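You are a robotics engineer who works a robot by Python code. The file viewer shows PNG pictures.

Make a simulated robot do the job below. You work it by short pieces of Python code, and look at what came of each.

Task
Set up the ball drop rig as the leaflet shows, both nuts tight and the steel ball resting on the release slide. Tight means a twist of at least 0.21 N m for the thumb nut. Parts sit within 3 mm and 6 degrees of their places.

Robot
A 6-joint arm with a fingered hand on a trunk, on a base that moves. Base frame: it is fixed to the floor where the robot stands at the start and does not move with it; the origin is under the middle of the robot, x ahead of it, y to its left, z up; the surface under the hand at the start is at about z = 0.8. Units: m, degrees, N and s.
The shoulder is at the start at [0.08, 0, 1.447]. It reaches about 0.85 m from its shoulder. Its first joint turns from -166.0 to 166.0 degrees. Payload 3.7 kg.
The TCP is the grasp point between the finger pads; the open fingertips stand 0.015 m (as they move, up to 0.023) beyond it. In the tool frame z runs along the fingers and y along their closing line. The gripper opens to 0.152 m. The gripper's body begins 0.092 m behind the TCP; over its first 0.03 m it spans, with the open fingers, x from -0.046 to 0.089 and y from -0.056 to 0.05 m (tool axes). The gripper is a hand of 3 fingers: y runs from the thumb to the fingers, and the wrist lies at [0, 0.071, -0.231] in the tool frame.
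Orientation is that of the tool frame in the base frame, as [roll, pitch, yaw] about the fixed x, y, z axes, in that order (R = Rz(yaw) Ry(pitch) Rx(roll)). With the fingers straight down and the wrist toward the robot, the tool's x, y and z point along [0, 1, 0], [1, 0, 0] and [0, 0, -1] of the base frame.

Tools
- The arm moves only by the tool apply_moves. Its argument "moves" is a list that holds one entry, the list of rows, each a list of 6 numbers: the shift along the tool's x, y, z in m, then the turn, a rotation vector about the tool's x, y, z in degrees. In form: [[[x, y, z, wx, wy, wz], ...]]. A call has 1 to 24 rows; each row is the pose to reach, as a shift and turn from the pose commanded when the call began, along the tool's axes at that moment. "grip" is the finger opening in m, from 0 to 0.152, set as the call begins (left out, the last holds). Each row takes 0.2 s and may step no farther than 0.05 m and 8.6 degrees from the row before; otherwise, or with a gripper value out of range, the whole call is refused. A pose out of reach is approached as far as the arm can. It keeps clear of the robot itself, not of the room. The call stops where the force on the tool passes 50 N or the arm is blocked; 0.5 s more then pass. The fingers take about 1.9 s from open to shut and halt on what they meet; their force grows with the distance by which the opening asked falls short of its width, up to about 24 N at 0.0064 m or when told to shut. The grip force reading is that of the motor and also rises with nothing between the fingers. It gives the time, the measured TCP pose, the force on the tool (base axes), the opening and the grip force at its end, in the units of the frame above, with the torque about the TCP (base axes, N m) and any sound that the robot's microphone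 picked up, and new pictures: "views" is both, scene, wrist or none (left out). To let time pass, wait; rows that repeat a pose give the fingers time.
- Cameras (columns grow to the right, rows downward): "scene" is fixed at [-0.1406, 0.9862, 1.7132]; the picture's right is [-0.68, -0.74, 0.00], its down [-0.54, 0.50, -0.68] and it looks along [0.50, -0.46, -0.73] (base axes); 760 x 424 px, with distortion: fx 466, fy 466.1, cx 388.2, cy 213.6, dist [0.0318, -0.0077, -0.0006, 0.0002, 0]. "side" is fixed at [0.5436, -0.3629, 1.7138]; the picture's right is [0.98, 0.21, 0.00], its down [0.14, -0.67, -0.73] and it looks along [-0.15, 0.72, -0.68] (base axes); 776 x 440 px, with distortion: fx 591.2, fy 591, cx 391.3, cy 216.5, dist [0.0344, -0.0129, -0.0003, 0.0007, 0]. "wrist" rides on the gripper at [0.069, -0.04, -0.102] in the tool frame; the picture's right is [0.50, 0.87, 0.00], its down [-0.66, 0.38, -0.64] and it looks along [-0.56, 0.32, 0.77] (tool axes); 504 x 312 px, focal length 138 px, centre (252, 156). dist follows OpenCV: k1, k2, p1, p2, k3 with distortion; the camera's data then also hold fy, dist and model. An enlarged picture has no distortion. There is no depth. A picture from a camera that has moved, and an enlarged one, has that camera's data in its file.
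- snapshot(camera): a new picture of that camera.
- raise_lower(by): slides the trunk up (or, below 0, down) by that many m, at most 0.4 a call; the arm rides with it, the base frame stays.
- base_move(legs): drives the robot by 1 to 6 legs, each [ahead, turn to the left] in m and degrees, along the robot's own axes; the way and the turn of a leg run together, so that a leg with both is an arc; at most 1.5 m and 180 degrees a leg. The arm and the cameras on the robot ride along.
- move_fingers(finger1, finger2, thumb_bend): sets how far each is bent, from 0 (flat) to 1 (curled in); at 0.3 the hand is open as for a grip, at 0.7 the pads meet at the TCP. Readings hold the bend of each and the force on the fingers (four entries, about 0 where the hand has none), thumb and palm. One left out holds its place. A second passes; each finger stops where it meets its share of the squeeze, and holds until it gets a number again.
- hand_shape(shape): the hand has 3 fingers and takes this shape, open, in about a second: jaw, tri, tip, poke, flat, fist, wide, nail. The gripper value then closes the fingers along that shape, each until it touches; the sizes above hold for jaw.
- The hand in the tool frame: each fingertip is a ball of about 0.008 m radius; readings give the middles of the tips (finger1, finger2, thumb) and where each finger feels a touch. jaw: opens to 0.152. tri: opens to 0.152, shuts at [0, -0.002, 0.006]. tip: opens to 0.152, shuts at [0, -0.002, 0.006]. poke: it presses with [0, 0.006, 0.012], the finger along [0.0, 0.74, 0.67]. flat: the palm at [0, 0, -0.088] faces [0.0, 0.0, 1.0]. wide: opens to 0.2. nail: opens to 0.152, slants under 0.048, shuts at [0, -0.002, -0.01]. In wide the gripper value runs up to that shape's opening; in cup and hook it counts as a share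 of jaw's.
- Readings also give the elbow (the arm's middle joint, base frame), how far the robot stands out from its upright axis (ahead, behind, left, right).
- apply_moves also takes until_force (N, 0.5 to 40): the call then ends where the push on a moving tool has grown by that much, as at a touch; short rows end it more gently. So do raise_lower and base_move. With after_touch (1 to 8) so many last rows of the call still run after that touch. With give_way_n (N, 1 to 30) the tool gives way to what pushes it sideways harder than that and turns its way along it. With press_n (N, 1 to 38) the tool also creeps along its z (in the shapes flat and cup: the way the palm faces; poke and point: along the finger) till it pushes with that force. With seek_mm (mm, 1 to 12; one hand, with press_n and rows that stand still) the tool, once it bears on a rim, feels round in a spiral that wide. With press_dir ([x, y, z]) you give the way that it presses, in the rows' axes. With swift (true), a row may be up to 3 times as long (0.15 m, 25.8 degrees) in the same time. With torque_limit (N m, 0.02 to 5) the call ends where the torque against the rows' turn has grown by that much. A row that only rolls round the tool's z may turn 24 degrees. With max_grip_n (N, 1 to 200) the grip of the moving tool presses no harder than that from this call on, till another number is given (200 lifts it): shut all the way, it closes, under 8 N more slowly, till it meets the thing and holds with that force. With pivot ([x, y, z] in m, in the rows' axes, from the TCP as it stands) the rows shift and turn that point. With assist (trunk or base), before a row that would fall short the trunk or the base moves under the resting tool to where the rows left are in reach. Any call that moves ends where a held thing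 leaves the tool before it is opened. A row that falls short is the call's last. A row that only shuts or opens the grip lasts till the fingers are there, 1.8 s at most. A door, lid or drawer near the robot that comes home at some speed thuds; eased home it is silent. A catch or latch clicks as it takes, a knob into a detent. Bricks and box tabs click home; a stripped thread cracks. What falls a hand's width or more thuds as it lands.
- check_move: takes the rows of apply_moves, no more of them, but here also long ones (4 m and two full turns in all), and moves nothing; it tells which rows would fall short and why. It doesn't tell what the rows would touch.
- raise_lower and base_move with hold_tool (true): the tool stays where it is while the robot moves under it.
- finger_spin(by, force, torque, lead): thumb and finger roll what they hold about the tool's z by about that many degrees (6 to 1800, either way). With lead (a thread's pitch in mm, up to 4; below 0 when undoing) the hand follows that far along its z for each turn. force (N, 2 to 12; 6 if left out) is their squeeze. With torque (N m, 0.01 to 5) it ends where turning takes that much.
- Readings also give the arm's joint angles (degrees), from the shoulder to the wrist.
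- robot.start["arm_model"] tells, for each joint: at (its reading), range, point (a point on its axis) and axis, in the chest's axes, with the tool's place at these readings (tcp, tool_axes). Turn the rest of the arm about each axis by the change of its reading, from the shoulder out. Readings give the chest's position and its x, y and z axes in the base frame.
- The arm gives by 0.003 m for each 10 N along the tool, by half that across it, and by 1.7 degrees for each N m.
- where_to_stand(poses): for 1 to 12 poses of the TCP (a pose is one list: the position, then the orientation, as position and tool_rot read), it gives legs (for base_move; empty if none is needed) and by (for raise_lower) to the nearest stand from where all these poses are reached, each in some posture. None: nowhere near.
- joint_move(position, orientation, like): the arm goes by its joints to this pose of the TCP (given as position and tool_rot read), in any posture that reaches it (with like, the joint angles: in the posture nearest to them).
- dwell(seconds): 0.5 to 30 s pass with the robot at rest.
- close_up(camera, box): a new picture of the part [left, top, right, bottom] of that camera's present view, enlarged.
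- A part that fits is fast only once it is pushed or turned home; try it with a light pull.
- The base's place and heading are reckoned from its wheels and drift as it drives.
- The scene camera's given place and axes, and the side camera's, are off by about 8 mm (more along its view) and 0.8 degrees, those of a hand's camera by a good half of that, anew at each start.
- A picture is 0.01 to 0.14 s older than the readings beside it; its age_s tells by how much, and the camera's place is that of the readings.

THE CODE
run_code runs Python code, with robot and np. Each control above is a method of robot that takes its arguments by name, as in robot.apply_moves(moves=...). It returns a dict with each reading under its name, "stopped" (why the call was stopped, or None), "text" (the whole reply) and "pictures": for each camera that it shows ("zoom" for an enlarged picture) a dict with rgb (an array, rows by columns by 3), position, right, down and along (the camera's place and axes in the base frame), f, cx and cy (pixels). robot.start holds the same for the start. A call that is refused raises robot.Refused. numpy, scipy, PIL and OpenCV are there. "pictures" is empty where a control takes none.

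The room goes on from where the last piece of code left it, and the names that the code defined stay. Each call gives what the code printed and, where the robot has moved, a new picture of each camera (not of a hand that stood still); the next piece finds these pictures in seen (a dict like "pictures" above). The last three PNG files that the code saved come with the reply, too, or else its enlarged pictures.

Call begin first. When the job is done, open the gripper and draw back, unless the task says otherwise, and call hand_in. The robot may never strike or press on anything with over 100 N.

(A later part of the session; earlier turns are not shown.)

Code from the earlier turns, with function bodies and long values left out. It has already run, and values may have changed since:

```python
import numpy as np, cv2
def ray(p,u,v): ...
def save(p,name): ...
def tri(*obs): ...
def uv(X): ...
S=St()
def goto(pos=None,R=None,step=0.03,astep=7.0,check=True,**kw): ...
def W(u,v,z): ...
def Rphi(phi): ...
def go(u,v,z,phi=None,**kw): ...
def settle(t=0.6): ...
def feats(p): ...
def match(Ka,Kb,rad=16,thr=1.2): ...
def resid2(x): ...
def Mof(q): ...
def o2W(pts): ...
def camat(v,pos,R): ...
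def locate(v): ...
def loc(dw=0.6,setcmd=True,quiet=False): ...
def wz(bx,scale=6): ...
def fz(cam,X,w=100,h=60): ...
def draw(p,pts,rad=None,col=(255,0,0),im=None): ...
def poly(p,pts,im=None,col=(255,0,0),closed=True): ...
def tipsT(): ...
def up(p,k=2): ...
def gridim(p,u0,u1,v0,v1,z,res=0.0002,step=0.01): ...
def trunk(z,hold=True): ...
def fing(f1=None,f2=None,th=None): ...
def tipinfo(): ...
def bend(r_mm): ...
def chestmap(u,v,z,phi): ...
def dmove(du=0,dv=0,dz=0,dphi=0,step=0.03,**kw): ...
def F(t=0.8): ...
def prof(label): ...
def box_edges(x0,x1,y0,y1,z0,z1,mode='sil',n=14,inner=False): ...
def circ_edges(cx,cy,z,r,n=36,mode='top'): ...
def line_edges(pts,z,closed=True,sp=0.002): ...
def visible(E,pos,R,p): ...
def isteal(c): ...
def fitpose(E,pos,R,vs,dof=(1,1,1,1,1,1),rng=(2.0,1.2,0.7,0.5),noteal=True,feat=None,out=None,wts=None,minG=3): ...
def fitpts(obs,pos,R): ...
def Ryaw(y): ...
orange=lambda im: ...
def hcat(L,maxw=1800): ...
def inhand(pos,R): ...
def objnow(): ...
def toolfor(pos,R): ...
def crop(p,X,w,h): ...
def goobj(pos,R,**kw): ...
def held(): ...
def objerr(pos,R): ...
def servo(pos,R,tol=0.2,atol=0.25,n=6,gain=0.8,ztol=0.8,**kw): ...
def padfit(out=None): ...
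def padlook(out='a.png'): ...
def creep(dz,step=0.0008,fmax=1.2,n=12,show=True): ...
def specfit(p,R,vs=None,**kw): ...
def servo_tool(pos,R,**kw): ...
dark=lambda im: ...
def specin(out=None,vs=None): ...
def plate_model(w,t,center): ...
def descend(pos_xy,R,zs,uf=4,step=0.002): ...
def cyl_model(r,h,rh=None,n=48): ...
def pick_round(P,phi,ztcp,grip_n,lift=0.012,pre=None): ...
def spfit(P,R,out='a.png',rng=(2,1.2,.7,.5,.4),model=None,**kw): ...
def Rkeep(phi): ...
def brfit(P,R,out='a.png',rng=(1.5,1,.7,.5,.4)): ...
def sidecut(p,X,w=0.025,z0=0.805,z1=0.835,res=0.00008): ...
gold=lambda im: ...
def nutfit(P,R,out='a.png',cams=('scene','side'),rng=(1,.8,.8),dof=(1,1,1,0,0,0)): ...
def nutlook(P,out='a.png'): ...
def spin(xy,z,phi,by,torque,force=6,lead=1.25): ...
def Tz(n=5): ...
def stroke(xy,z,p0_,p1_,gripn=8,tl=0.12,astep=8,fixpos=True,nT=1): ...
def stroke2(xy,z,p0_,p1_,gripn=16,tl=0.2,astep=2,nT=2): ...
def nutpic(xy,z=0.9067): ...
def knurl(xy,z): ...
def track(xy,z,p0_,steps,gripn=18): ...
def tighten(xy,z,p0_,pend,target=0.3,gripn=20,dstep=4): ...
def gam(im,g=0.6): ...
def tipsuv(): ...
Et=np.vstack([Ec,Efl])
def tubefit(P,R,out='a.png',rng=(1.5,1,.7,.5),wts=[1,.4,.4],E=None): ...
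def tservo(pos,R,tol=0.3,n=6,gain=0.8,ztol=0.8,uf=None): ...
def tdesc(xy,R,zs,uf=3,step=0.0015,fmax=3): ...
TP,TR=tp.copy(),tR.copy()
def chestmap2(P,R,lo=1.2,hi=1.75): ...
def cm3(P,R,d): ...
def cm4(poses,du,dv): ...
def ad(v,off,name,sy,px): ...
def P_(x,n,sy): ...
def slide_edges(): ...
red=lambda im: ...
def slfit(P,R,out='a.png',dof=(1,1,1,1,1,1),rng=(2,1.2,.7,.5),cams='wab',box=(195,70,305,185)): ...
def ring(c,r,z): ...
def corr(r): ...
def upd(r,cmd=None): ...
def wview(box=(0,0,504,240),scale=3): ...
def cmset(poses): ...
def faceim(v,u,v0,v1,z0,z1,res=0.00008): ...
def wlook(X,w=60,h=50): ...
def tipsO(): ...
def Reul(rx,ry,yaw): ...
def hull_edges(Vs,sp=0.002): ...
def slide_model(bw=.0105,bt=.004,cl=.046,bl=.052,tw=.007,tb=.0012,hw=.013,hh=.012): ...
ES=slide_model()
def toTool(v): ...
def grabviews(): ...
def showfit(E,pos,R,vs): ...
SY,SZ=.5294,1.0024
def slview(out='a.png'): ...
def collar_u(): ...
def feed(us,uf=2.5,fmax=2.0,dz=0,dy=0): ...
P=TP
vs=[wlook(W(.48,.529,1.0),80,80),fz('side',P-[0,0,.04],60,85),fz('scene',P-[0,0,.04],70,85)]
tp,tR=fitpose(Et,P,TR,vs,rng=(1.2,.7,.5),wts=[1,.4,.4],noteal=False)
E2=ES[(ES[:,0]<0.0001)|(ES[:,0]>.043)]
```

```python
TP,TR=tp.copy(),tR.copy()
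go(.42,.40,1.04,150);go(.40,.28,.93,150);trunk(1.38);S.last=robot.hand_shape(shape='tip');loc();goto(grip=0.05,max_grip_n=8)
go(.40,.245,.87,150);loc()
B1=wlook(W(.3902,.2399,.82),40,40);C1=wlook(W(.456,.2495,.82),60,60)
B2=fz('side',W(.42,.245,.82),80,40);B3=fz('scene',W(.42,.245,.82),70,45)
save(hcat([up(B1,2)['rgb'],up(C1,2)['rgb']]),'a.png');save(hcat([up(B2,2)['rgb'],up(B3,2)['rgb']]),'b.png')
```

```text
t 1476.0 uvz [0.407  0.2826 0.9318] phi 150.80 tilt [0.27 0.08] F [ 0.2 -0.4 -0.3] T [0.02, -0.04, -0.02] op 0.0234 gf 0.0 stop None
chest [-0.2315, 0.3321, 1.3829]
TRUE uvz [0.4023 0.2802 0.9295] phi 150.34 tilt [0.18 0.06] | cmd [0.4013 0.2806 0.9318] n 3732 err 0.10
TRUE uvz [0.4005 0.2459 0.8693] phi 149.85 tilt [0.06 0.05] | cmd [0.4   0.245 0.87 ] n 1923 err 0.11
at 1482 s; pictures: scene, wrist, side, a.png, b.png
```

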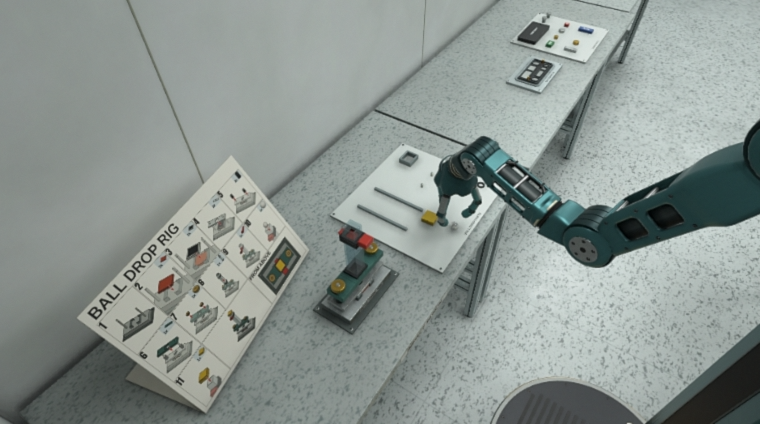

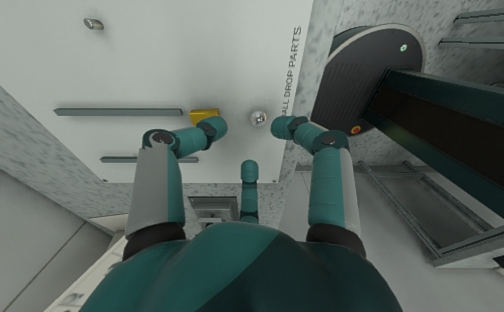

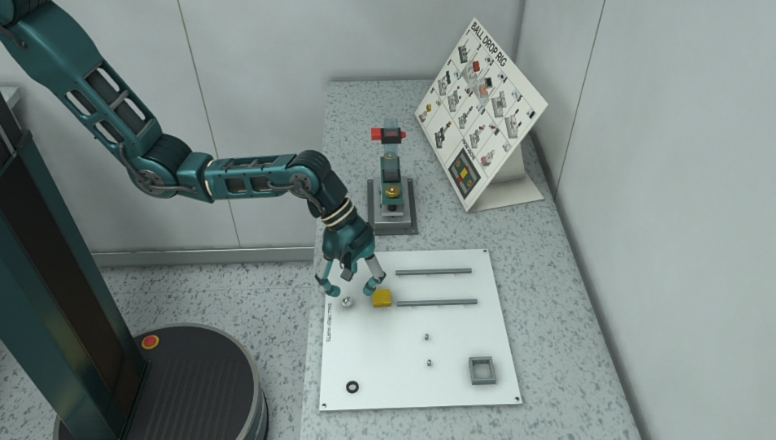

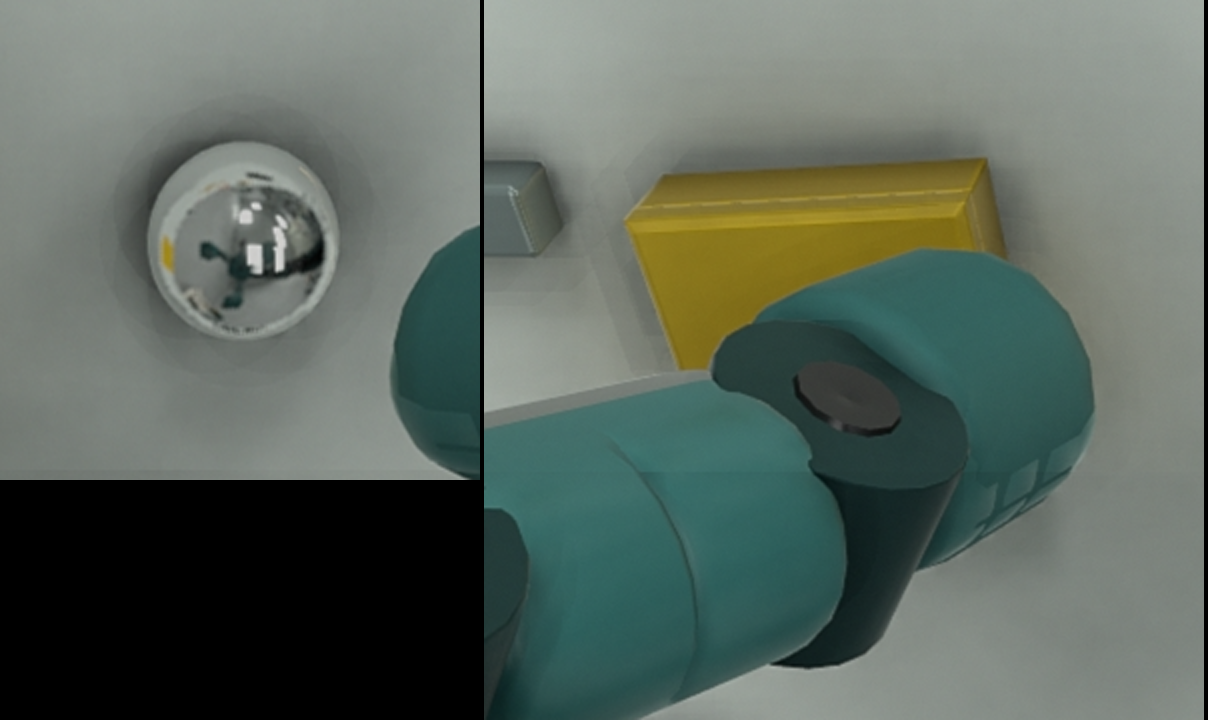

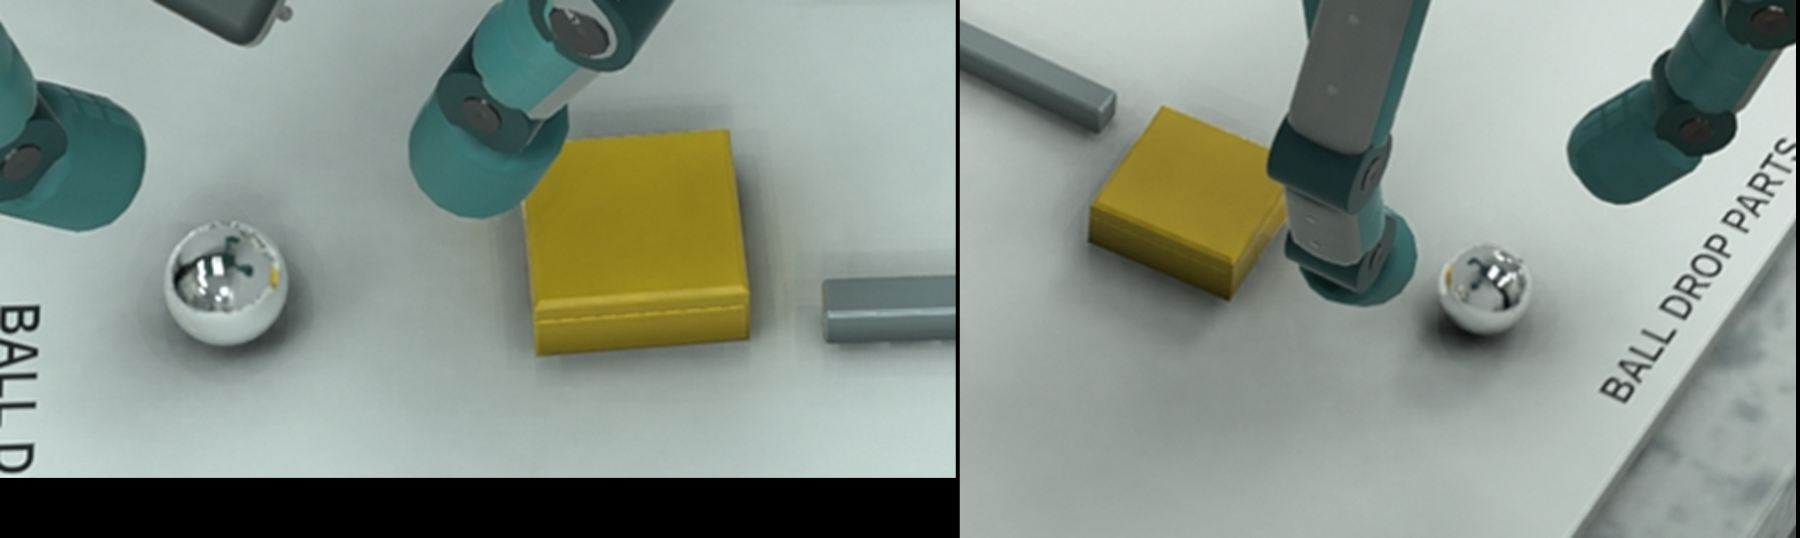

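```python
k=1804/1800
X,e=tri((up(B1,2),(243.5,240)),(up(B2,2),(226*k,283*k)),(up(B3,2),(1485*k-964,289*k)));print(uv(X)*1000,e*1000)
b1=up(B1,2);print('diam',192/b1['f']*((X-b1['position'])@b1['along'])*1000)
d=ray(b1,243.5,240);Xb=b1['position']+d*(0.8205-b1['position'][2])/d[2];print(uv(Xb)*1000)
BU,BV,_=uv((X+Xb)/2)
goto(grip=0.036)
go(BU,BV,.845,150,step=0.01);servo_tool(W(BU,BV,.845),Rphi(150),tol=0.5,atol=0.4,n=3)
r=go(BU,BV,.828,150,step=0.003,until_force=3);print(r['stopped'])
tservo(W(BU,BV,.8252),Rphi(150),tol=0.35,ztol=0.5,n=6,uf=3)
print((tipsuv()-[BU*1000,BV*1000,820.3]).round(1),F(0.5).round(1))
save(hcat([wz((205,95,295,185),6)['rgb'],up(fz('side',W(BU,BV,.82),45,40),2)['rgb'],up(fz('scene',W(BU,BV,.82),45,40),2)['rgb']]),'a.png')
```

```text
[390.2601 240.0786 819.9523] 0.43690540407047485
diam 20.018693804382522
[389.9132 239.6133 820.5   ]
   err mm [-0.07 -0.33  0.07] deg [ 0.07 -0.06 -0.15] F [ 0.1  0.2 -0. ]
None
   err [-0.14  0.14  3.21] deg [-0.11  0.3   0.19] F [-0.1 -0.1 -0.2]
   err [ 0.07 -0.25  0.62] deg [-0.11  0.3   0.2 ] F [-0.2 -0.2 -0.1]
   err [-0.02 -0.2  -0.43] deg [-0.11  0.3   0.18] F [0.  0.3 0.2]
[[-23.3 -13.8  -1.5]
 [  0.   26.   -1.4]
 [ 22.5 -13.1  -1.2]] [ 0.  -0.3  0. ]
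at 1490 s; pictures: scene, wrist, side, a.png
```

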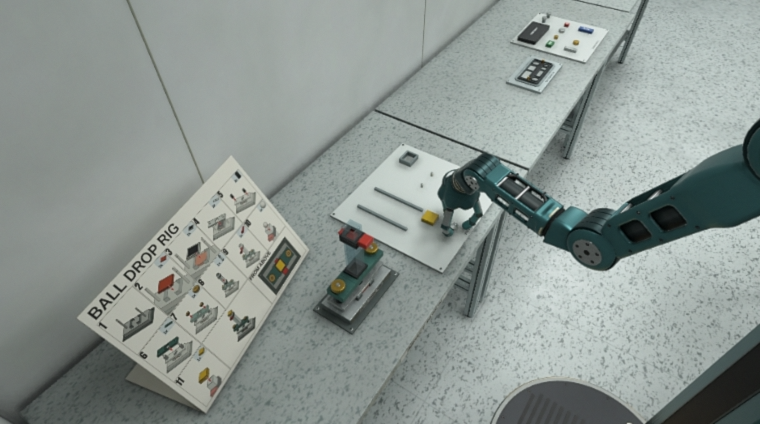

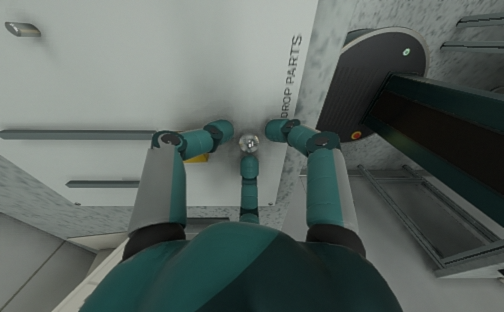

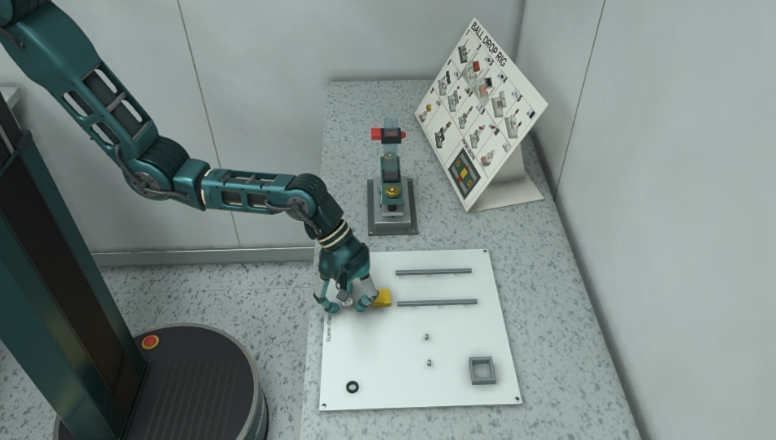

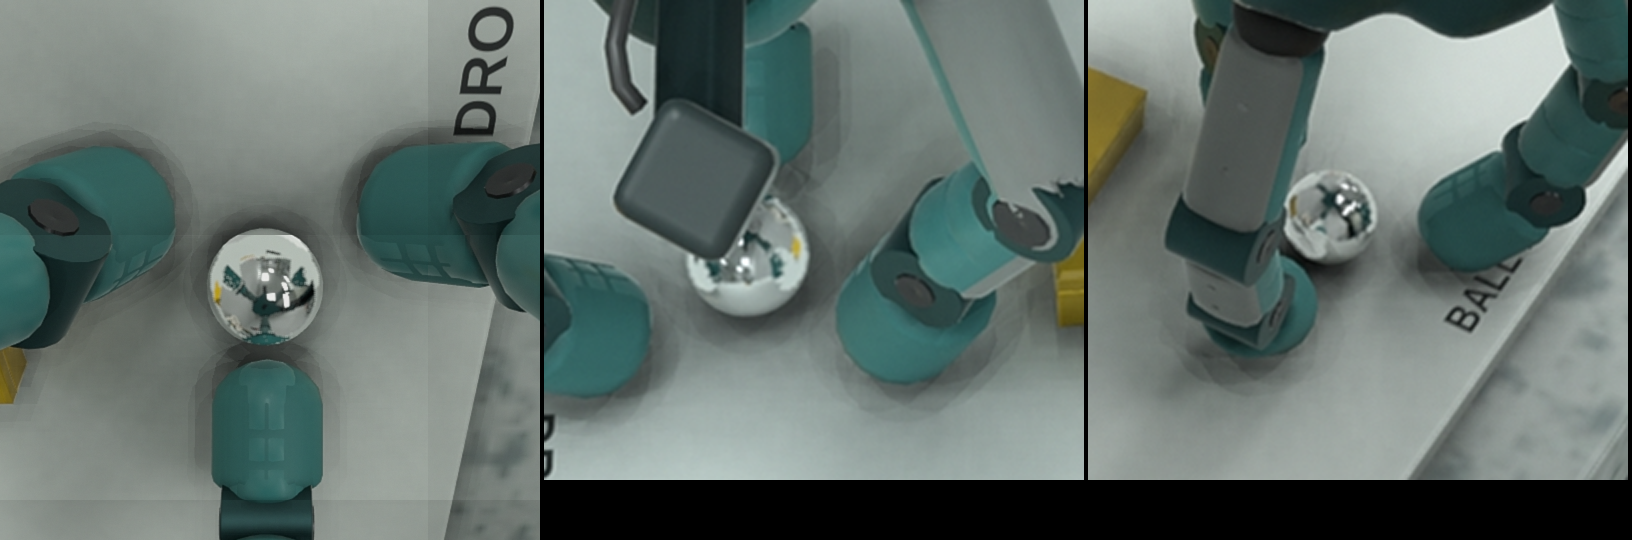

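```python
r=goto(grip=0.0,max_grip_n=7);settle(1.5);tipinfo();print(F(0.5).round(1),S.last['finger forces'])
a=wz((215,105,285,175),6)
if held():
    r=dmove(dz=0.005,step=0.0015);print(r['stopped']);settle(1.5);tipinfo()
loc(0.5)
b=wz((215,105,285,175),6);c=up(fz('scene',W(BU,BV,.825),40,35),2);d=up(fz('side',W(BU,BV,.825),40,35),2)
save(hcat([a['rgb'],b['rgb'],c['rgb'],d['rgb']]),'a.png')
```

```text
tips [[15.8, 9.0, 6.2], [-13.3, 7.4, 6.2], [0.4, -16.2, 6.0]] bend [0.65, 0.67, 0.66] ff [6.3, 6.3, 0.1, 0.0, 5.3, 0.0] gf 7.5 op 0.0159 [('touch', [[0.01, 0.0066, 0.0055], [-0.008, 0.005, 0.006], [0.0011, -0.0091, 0.006]])]
[-0.3 -0.2  0.4] [6.2, 6.4, 0.0, 0.0, 5.2, 0.0]
None
  tips [[15.8, 9.0, 6.2], [-13.3, 7.4, 6.2], [0.4, -16.2, 6.0]] bend [0.65, 0.67, 0.66] ff [6.2, 6.5, 0.1, 0.0, 5.4, 0.0] gf 7.3 op 0.0159 [('touch', [[0.01, 0.0064, 0.0061], [-0.0077, 0.005, 0.0064], [0.0008, -0.0104, 0.0057]])]
TRUE uvz [0.3904 0.2395 0.8301] phi 150.19 tilt [-0.3 -0.1] | cmd [0.3901 0.2396 0.8298] n 1124 err 0.12
at 1496 s; pictures: scene, wrist, side, a.png
```

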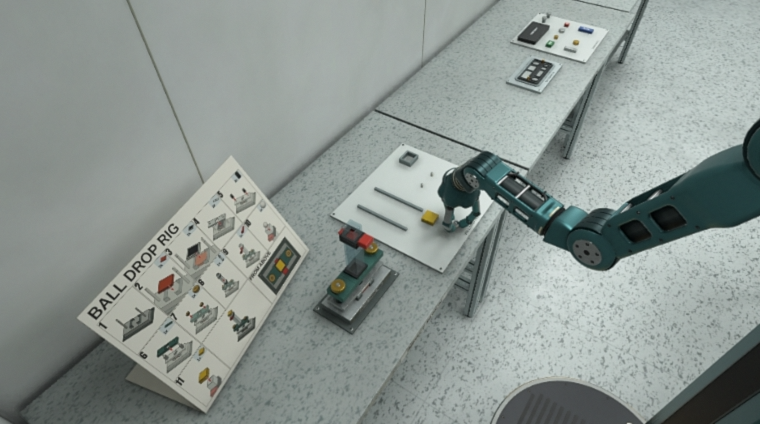

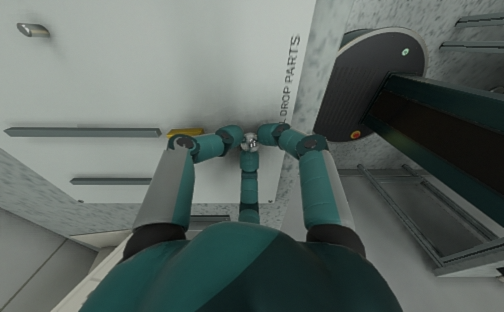

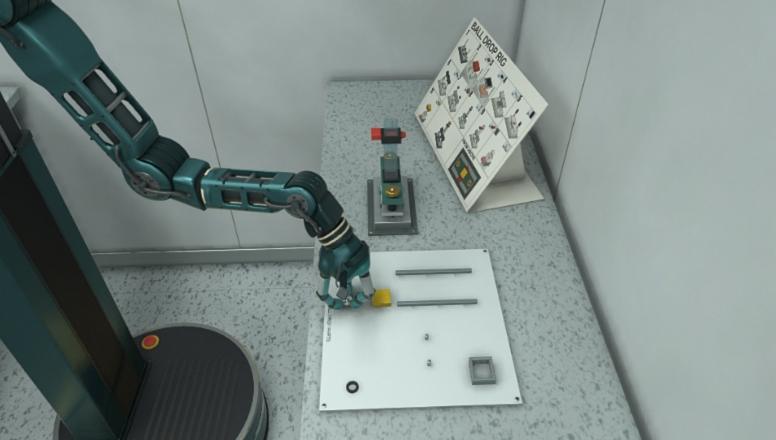

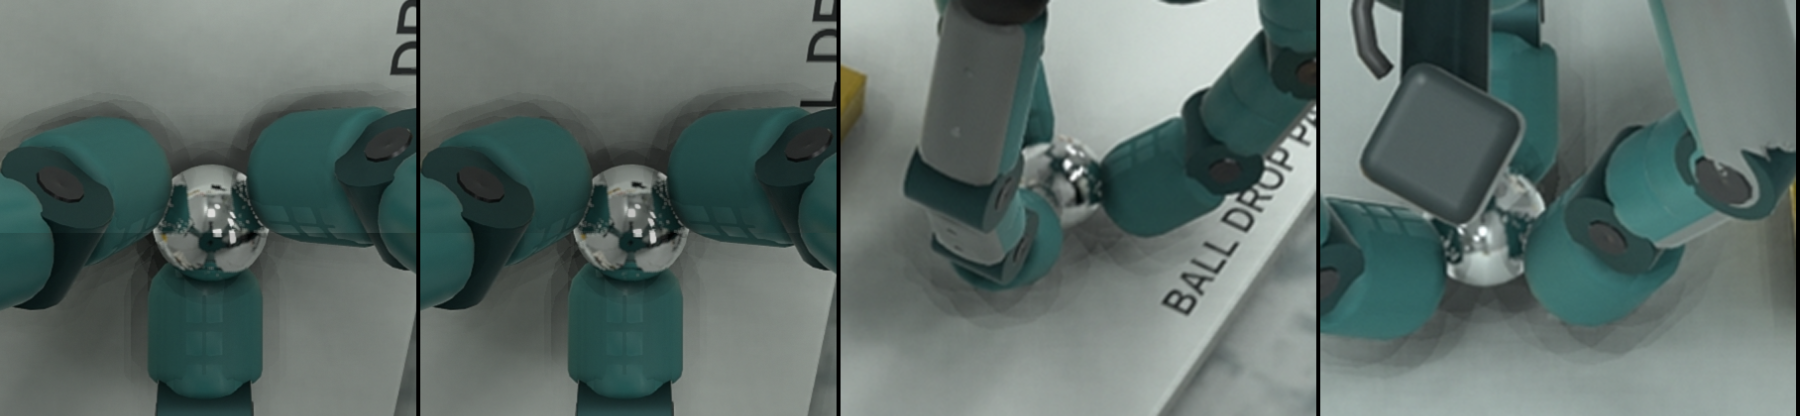

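```python
k=1812/1800
bt=toTool(b);d=ray(bt,211*k,222.5*k);pb=bt['position']+d*(0.0047-bt['position'][2])/d[2];print(pb*1000)
S.obj=(pb,Rphi(150).T@Ryaw(0))
dmove(dz=0.03,step=0.006);go(.43,.30,.95,150,step=0.015);go(.46,.42,1.075,150,step=0.015)
TOP=TP+TR@np.array([0,0,.024]);print(uv(TOP));tu,tv,tz=uv(TOP)
loc();tipinfo()
goobj(W(tu,tv,1.07),Ryaw(0),step=0.012);loc();goobj(W(tu,tv,1.05),Ryaw(0),step=0.005)
tservo(W(tu,tv,1.0445),Ryaw(0),tol=0.35,ztol=0.6,n=6,uf=2)
def ballview(out='a.png'):
    p,_=objnow();vs=[up(wz((220,110,280,170),6),1.5),up(fz('side',TOP,40,40),2),up(fz('scene',TOP,45,45),2)]
    sq=[TOP+TR@np.array([x,y,0]) for x,y in ((-.011,-.011),(.011,-.011),(.011,.011),(-.011,.011))]
    save(hcat([poly(v,sq,draw(v,p,0.01),(255,255,0)) for v in vs]),out)
ballview()
```

```text
[0.7626 1.1997 4.7   ]
[0.4859 0.5294 1.0327]
TRUE uvz [0.4591 0.4215 1.0739] phi 150.20 tilt [0.12 0.17] | cmd [0.46  0.42  1.075] n 4465 err 0.10
  tips [[15.8, 9.0, 6.2], [-13.3, 7.4, 6.2], [-0.4, -15.1, 6.3]] bend [0.65, 0.67, 0.66] ff [6.4, 6.3, 0.0, 0.0, 6.1, 0.0] gf 6.7 op 0.016 [('touch', [[0.0095, 0.0057, 0.0062], [-0.0078, 0.0051, 0.0057], [0.0011, -0.009, 0.0058]])]
TRUE uvz [0.4876 0.5281 1.0741] phi 149.72 tilt [0.07 0.13] | cmd [0.4873 0.5294 1.0747] n 3776 err 0.12
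   err [-0.21 -0.69  5.96] deg [-0.17  0.41  0.23] F [ 0.4 -0.  -0.7]
   err [0.27 0.82 0.64] deg [-0.18  0.41  0.22] F [-0.2 -0.1 -0.2]
   err [ 0.04 -0.37 -0.16] deg [-0.18  0.42  0.22] F [-0.3 -0.1 -0.1]
   err [-0.33  0.57  0.26] deg [-0.18  0.4   0.22] F [-0.4  0.1 -0.4]
   err [ 0.29 -0.17  0.04] deg [-0.18  0.41  0.22] F [ 0.1 -0.2 -0.3]
at 1513 s; pictures: scene, wrist, side, a.png
```

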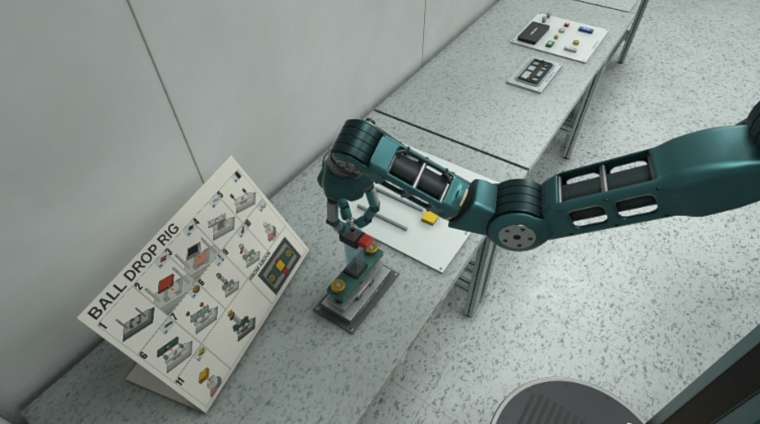

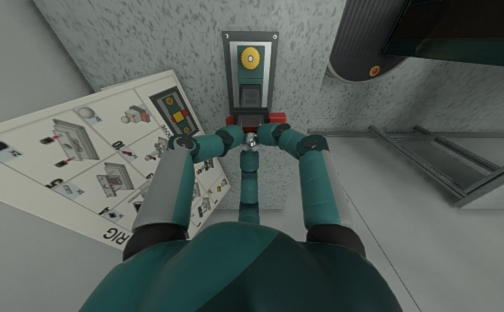

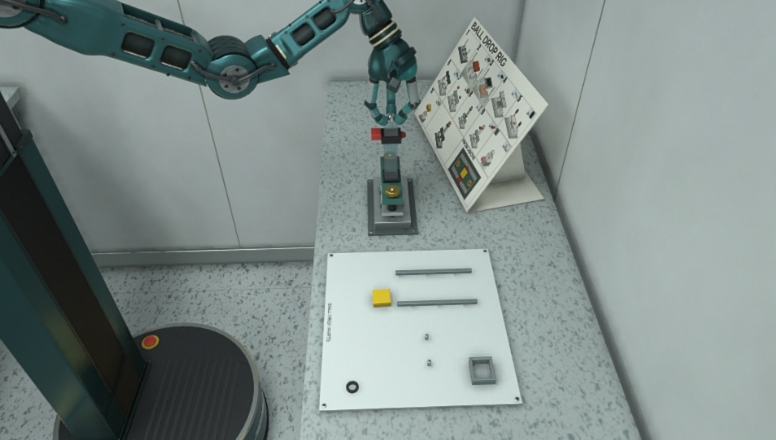

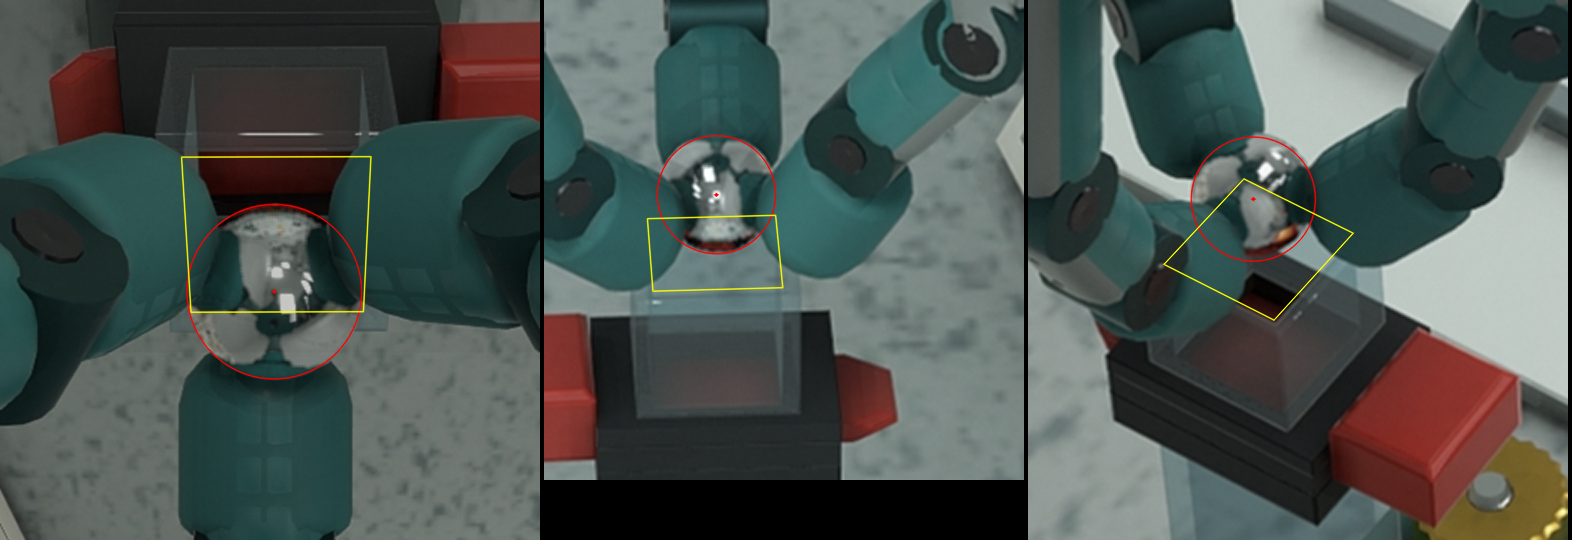

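```python
dmove(dz=-0.0008,dv=0.0003);loc(0.5,quiet=True);print(objerr(W(tu,tv,1.0445),Ryaw(0)),F(0.5).round(1))
r=fing(bend(19),bend(17.5),bend(18));print(r.get('sound'));r=settle(1.5);print(r.get('sound'));tipinfo()
ballview('b.png')
if not held():
    fing(bend(24),bend(24),bend(24));dmove(dz=0.03,step=0.006);loc()
    vs=[wlook(W(.486,.529,1.015),50,50),fz('side',TP,45,45),fz('scene',TP,50,50)]
    save(hcat([gam(up(v,2)['rgb'],.8) for v in vs]),'a.png');print(collar_u())
```

```text
(array([ 0.2638, -0.1993, -0.0423]), array([-0.178 ,  0.4113,  0.2205])) [-0.  -0.1 -0.4]
  tips [[17.4, 10.4, 5.3], [-16.0, 9.8, 6.5], [-0.2, -17.6, 5.8]] bend [0.64, 0.65, 0.64] ff [0.0, 0.0, 0.0, 0.0, 0.0, 0.1] gf 0.1 op 0.0185 []
None
None
  tips [[16.9, 9.5, 5.8], [-16.0, 9.8, 6.5], [-0.2, -17.6, 5.8]] bend [0.64, 0.65, 0.64] ff [0.0, 0.0, 0.1, 0.1, 0.1, 0.0] gf 0.1 op 0.018 []
  tips [[21.8, 12.9, 6.1], [-19.3, 12.3, 5.7], [-0.3, -24.7, 6.0]] bend [0.61, 0.62, 0.61] ff [0.1, 0.0, 0.0, 0.0, 0.0, 0.0] gf 0.1 op 0.0284 []
TRUE uvz [0.4879 0.5297 1.0784] phi 150.22 tilt [-0.4  -0.17] | cmd [0.4876 0.5293 1.0791] n 4009 err 0.12
0.1638762396675708
at 1520 s; pictures: scene, wrist, side, b.png, a.png
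```

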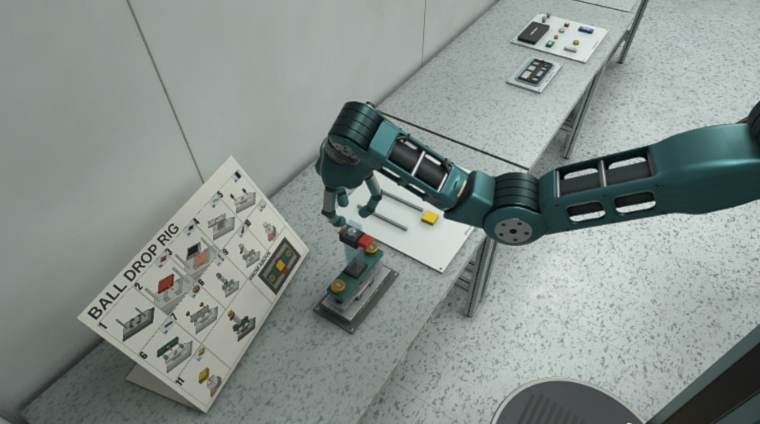

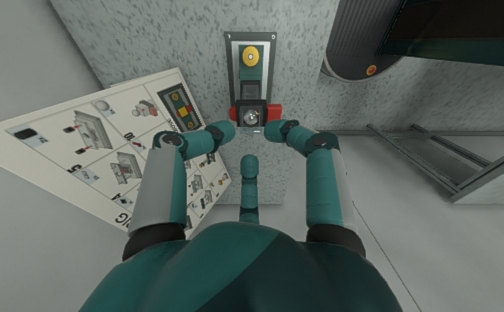

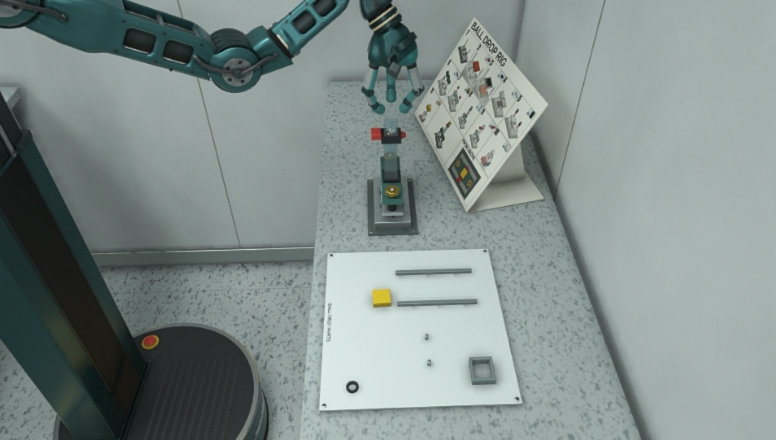

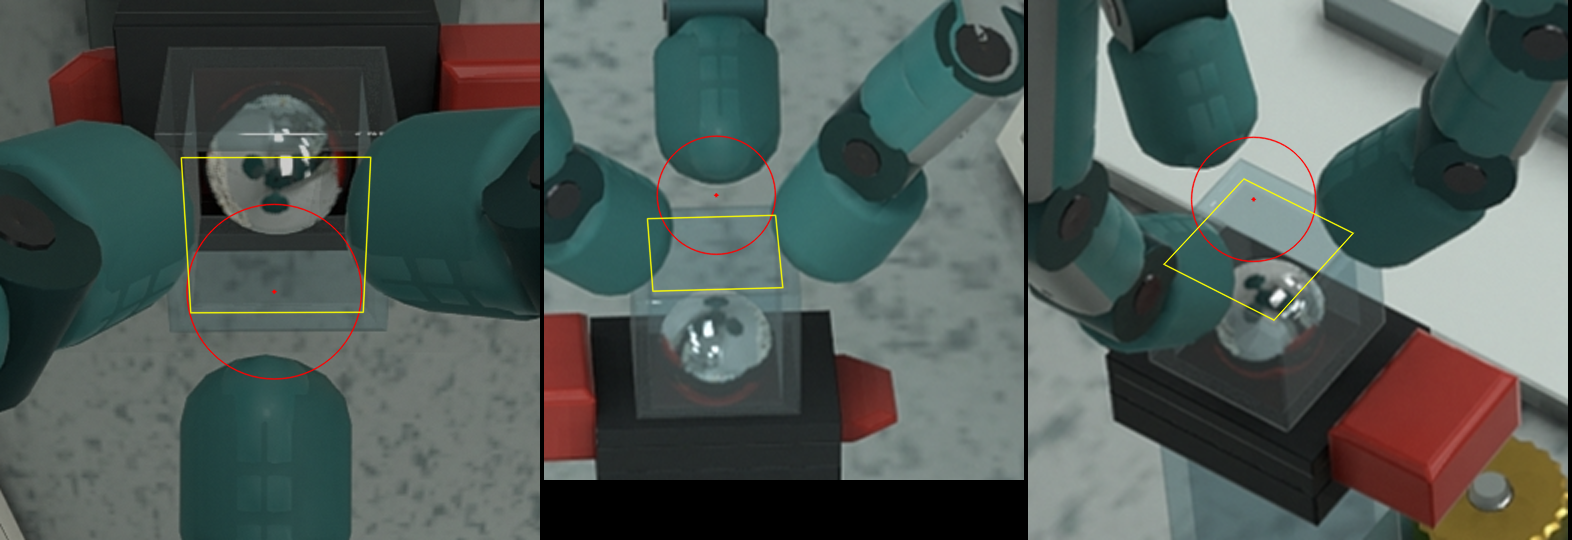

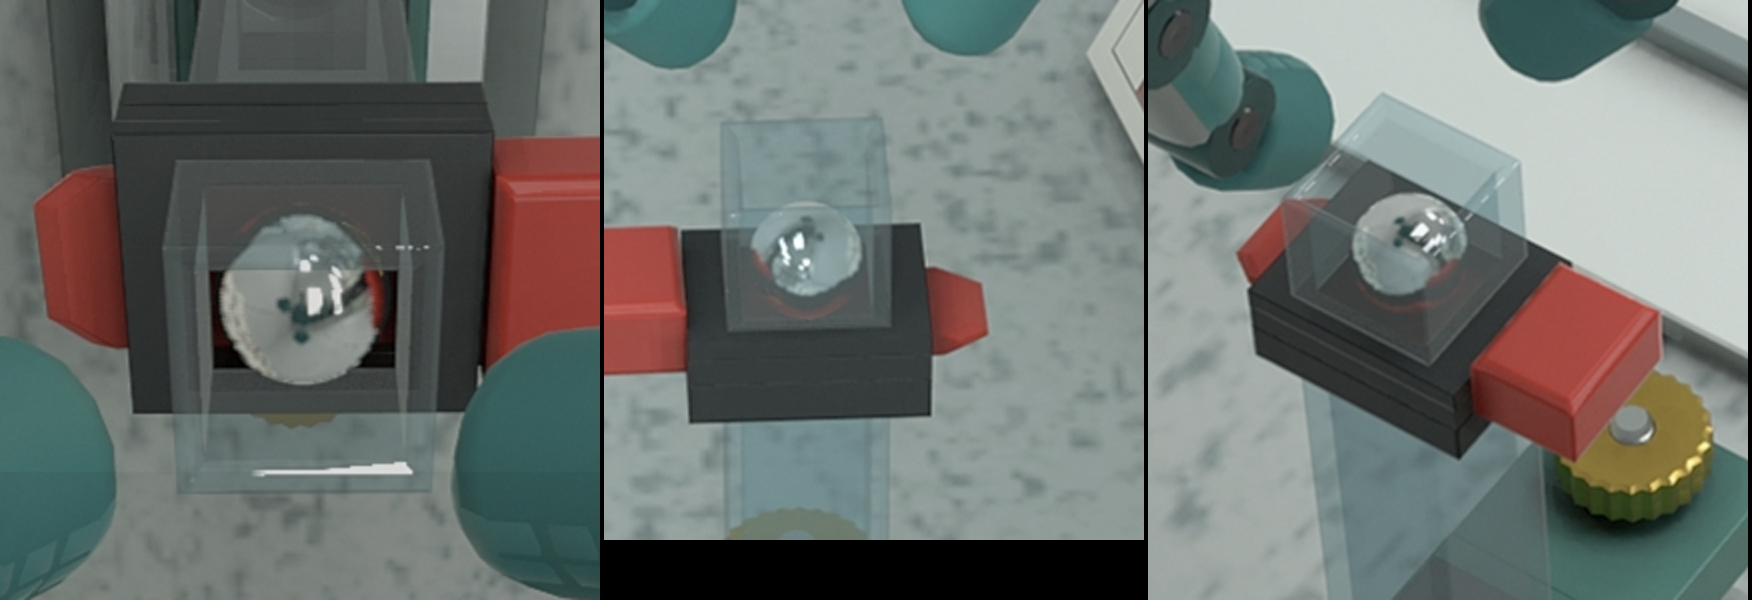

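```python
go(.45,.40,1.06,140);go(.45,.30,.95,125);go(.452,.25,.875,122,step=0.015);loc()
yel=lambda im:(0.5*(im[...,0]+im[...,1])-im[...,2])/(im.sum(-1)/3+20)*100
def capviews(P,cams='wab'):
    vs=[];wt=[]
    if 'w' in cams: vs.append(wlook(P,90,80));wt.append(1)
    if 'a' in cams: vs.append(up(fz('side',P,45,45),1.5));wt.append(.5)
    if 'b' in cams: vs.append(up(fz('scene',P,45,45),1.5));wt.append(.5)
    return vs,wt
vs,wt=capviews(W(.456,.2495,.817));vs+= [up(B2,1.5),up(B3,1.5)];wt+=[.5,.5]
for hw,hh in ((.0168,.012),(.0172,.012),(.0176,.012),(.0172,.011)):
    Ecap=box_edges(-hw,hw,-hw,hw,-hh,0,'sil');print(hw,hh,end=' ')
    cp,cR=fitpose(Ecap,W(.456,.2495,.8223),Ryaw(2),vs,dof=(1,1,1,0,0,1),rng=(2,1.2,.7),wts=wt,feat=yel)
Ecap=box_edges(-.0172,.0172,-.0172,.0172,-.012,0,'sil')
cp,cR=fitpose(Ecap,W(.456,.2495,.8223),Ryaw(2),vs,dof=(1,1,1,0,0,1),rng=(2,1.2,.7),wts=wt,feat=yel)
save(hcat(showfit(Ecap,cp,cR,vs[:3])),'a.png');save(gridim(vs[0],.43,.50,.22,.28,.822,0.0001),'b.png')
```

```text
TRUE uvz [0.4522 0.2495 0.8759] phi 121.82 tilt [ 0.28 -0.29] | cmd [0.452 0.25  0.875] n 1357 err 0.11
0.0168 0.012 FIT uvz [456.2  248.89 822.23] rx,ry,yaw [0.   0.   3.06] n [52, 44, 52, 46, 46] med err mm 0.078
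0.0172 0.012 FIT uvz [455.99 249.12 822.21] rx,ry,yaw [0.   0.   3.27] n [51, 44, 52, 46, 45] med err mm 0.082
0.0176 0.012 FIT uvz [455.99 249.07 822.16] rx,ry,yaw [0.   0.   5.66] n [44, 30, 47, 40, 40] med err mm 0.220
0.0172 0.011 FIT uvz [455.97 249.07 821.9 ] rx,ry,yaw [0.   0.   3.19] n [49, 42, 50, 45, 44] med err mm 0.065
FIT uvz [455.99 249.12 822.21] rx,ry,yaw [0.   0.   3.27] n [51, 44, 52, 46, 45] med err mm 0.082
at 1525 s; pictures: scene, wrist, side, a.png, b.png
```

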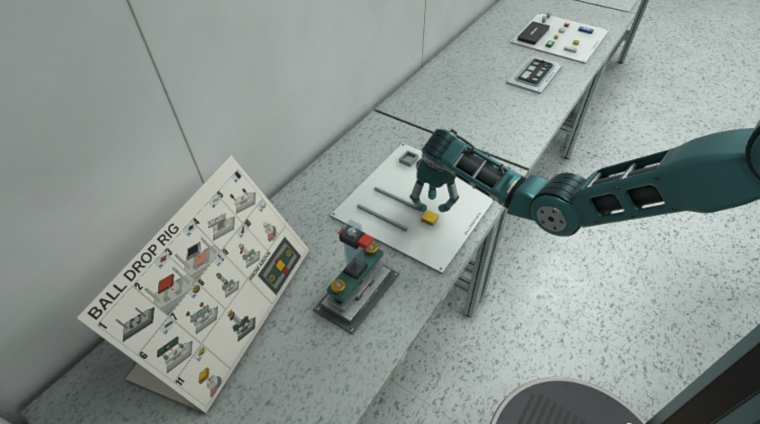

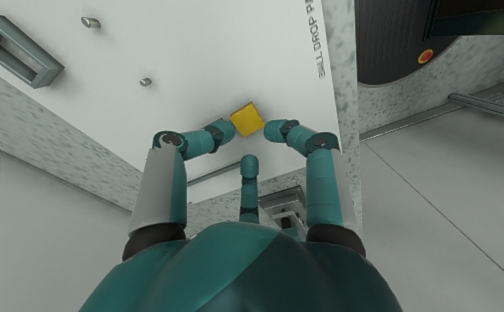

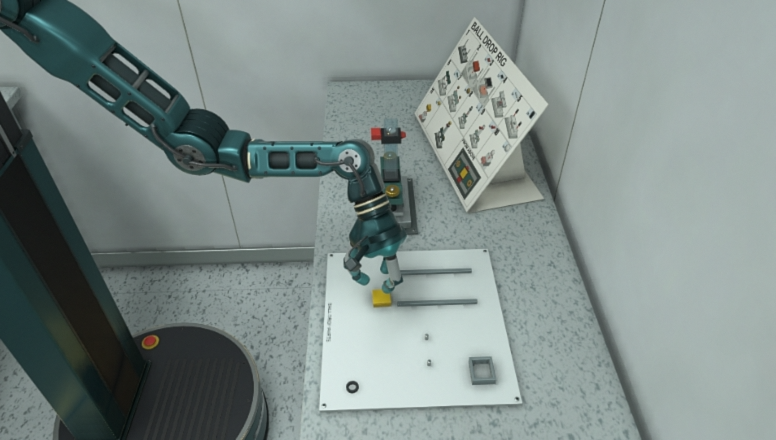

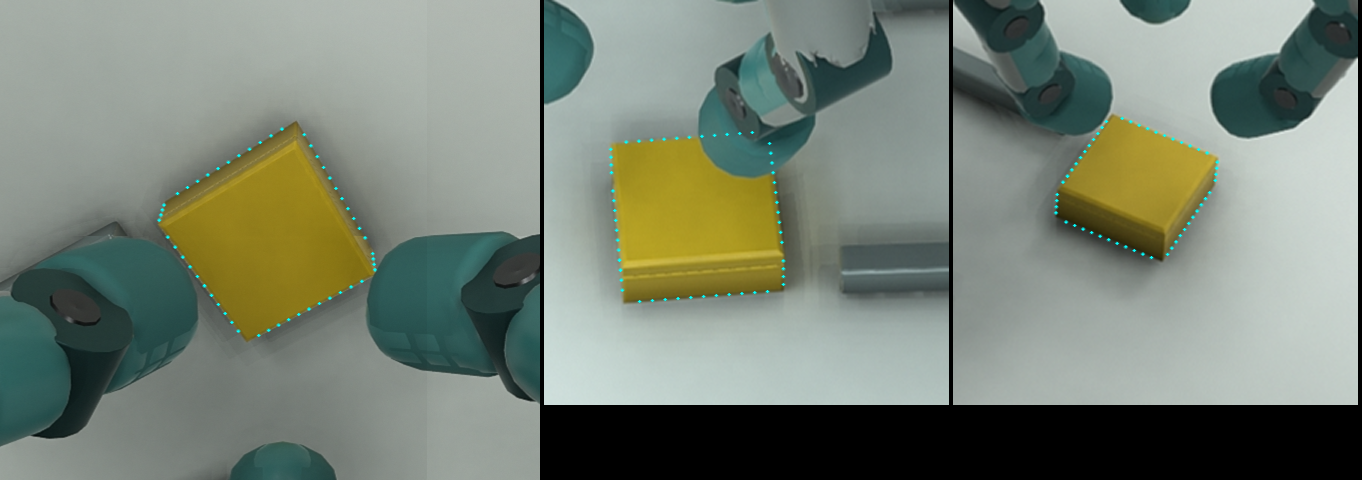

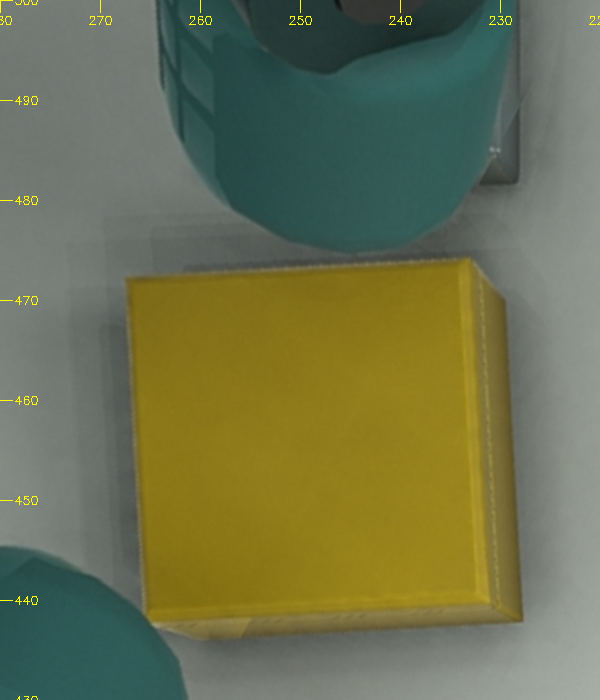

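```python
Ecap=box_edges(-.0171,.0171,-.0171,.0171,-.011,0,'sil');cp=W(.456,.2491,.8219);cR=Ryaw(3.2)
def tipsC(): return ((tipsT()-cp)@cR*1000).round(1).tolist()
C=cp+cR@np.array([-.006,0,0]);cu,cv,_=uv(C);ph=123.2
goto(max_grip_n=14);fing(bend(22.5),bend(32.5),bend(32.5))
go(cu,cv,.842,ph,step=0.01);servo_tool(W(cu,cv,.842),Rphi(ph),tol=0.5,atol=0.4,n=3)
r=go(cu,cv,.828,ph,step=0.003,until_force=3);print(r['stopped'])
tservo(W(cu,cv,.8248),Rphi(ph),tol=0.4,ztol=0.4,n=6,uf=3);print(tipsC(),F(0.5).round(1))
fing(bend(18.5),bend(28.5),bend(28.8));print(tipsC())
fing(bend(16.8),bend(26.5),bend(27));print(tipsC())
fing(bend(15.8),bend(24.8),bend(25.6));settle(1.5);tipinfo();print(tipsC(),F(0.5).round(1))
save(wz((195,85,305,195),6)['rgb'],'a.png')
```

```text
tips [[19.7, 12.4, 5.8], [-27.9, 16.5, 5.9], [0.2, -33.5, 5.4]] bend [0.62, 0.58, 0.57] ff [0.0, 0.1, 0.0, 0.0, 0.0, 0.1] gf 0.0 op 0.0338 []
   err mm [ 0.78 -0.39  0.74] deg [0.19 0.09 0.16] F [ 0.3  0.2 -0. ]
   err mm [-0.59 -0.14 -0.48] deg [0.19 0.1  0.17] F [ 0.  -0.2  0.5]
   err mm [-0.74  0.44  0.35] deg [-0.23 -0.18 -0.33] F [-0.   0.  -0.1]
None
   err [-0.32 -0.05  2.8 ] deg [0.17 0.1  0.16] F [0.1 0.1 0.2]
   err [ 0.87 -0.14 -0.21] deg [0.18 0.09 0.15] F [ 0.2  0.1 -0.1]
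   err [ 0.87 -0.32 -0.31] deg [0.19 0.12 0.17] F [ 0.3 -0.   0.1]
   err [-0.55 -0.02  0.5 ] deg [0.19 0.13 0.17] F [0.3 0.5 0.4]
   err [-0.52 -0.02 -0.46] deg [0.18 0.09 0.16] F [-0.2  0.3  0.2]
   err [ 0.37  0.58 -0.52] deg [0.18 0.1  0.16] F [ 0.4  0.3 -0.1]
[[-28.9, 1.4, -3.4], [10.2, 28.9, -3.5], [11.1, -28.5, -3.1]] [-0.2 -0.2  0.1]
  tips [[15.9, 10.9, 5.7], [-25.9, 15.4, 6.3], [0.2, -29.1, 5.9]] bend [0.64, 0.59, 0.59] ff [0.0, 0.0, 0.0, 0.0, 0.2, 0.0] gf 0.4 op 0.0277 []
[[-24.8, 2.0, -3.3], [9.1, 26.9, -3.9], [8.8, -24.7, -3.6]]
  tips [[15.3, 9.4, 7.0], [-24.9, 14.1, 5.4], [0.5, -27.9, 5.8]] bend [0.65, 0.6, 0.59] ff [2.6, 3.2, 0.0, 0.0, 2.8, 0.0] gf 4.4 op 0.0243 [('touch', [[0.0084, 0.0063, 0.0068], [-0.0208, 0.0078, 0.0059], [-0.0023, -0.0215, 0.0057]])]
[[-23.6, 1.0, -4.6], [8.8, 25.3, -3.0], [8.0, -23.8, -3.5]]
  tips [[14.1, 8.0, 5.3], [-24.3, 14.0, 6.8], [-0.2, -25.7, 6.8]] bend [0.66, 0.59, 0.62] ff [4.6, 5.6, 0.1, 0.0, 6.7, 0.0] gf 8.8 op 0.0219 [('touch', [[0.0084, 0.0049, 0.0061], [-0.0212, 0.009, 0.0071], [-0.0033, -0.0213, 0.0065]])]
  tips [[14.1, 8.0, 5.3], [-24.3, 14.0, 6.8], [-0.2, -25.7, 6.8]] bend [0.66, 0.59, 0.62] ff [4.6, 5.7, 0.0, 0.1, 6.6, 0.0] gf 8.4 op 0.0219 [('touch', [[0.0089, 0.0053, 0.0059], [-0.021, 0.0082, 0.0067], [-0.0027, -0.0215, 0.0071]])]
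[[-21.8, 0.4, -2.9], [8.4, 24.9, -4.4], [7.5, -21.5, -4.5]] [-0.4 -0.   0.3]
at 1542 s; pictures: scene, wrist, side, a.png
```

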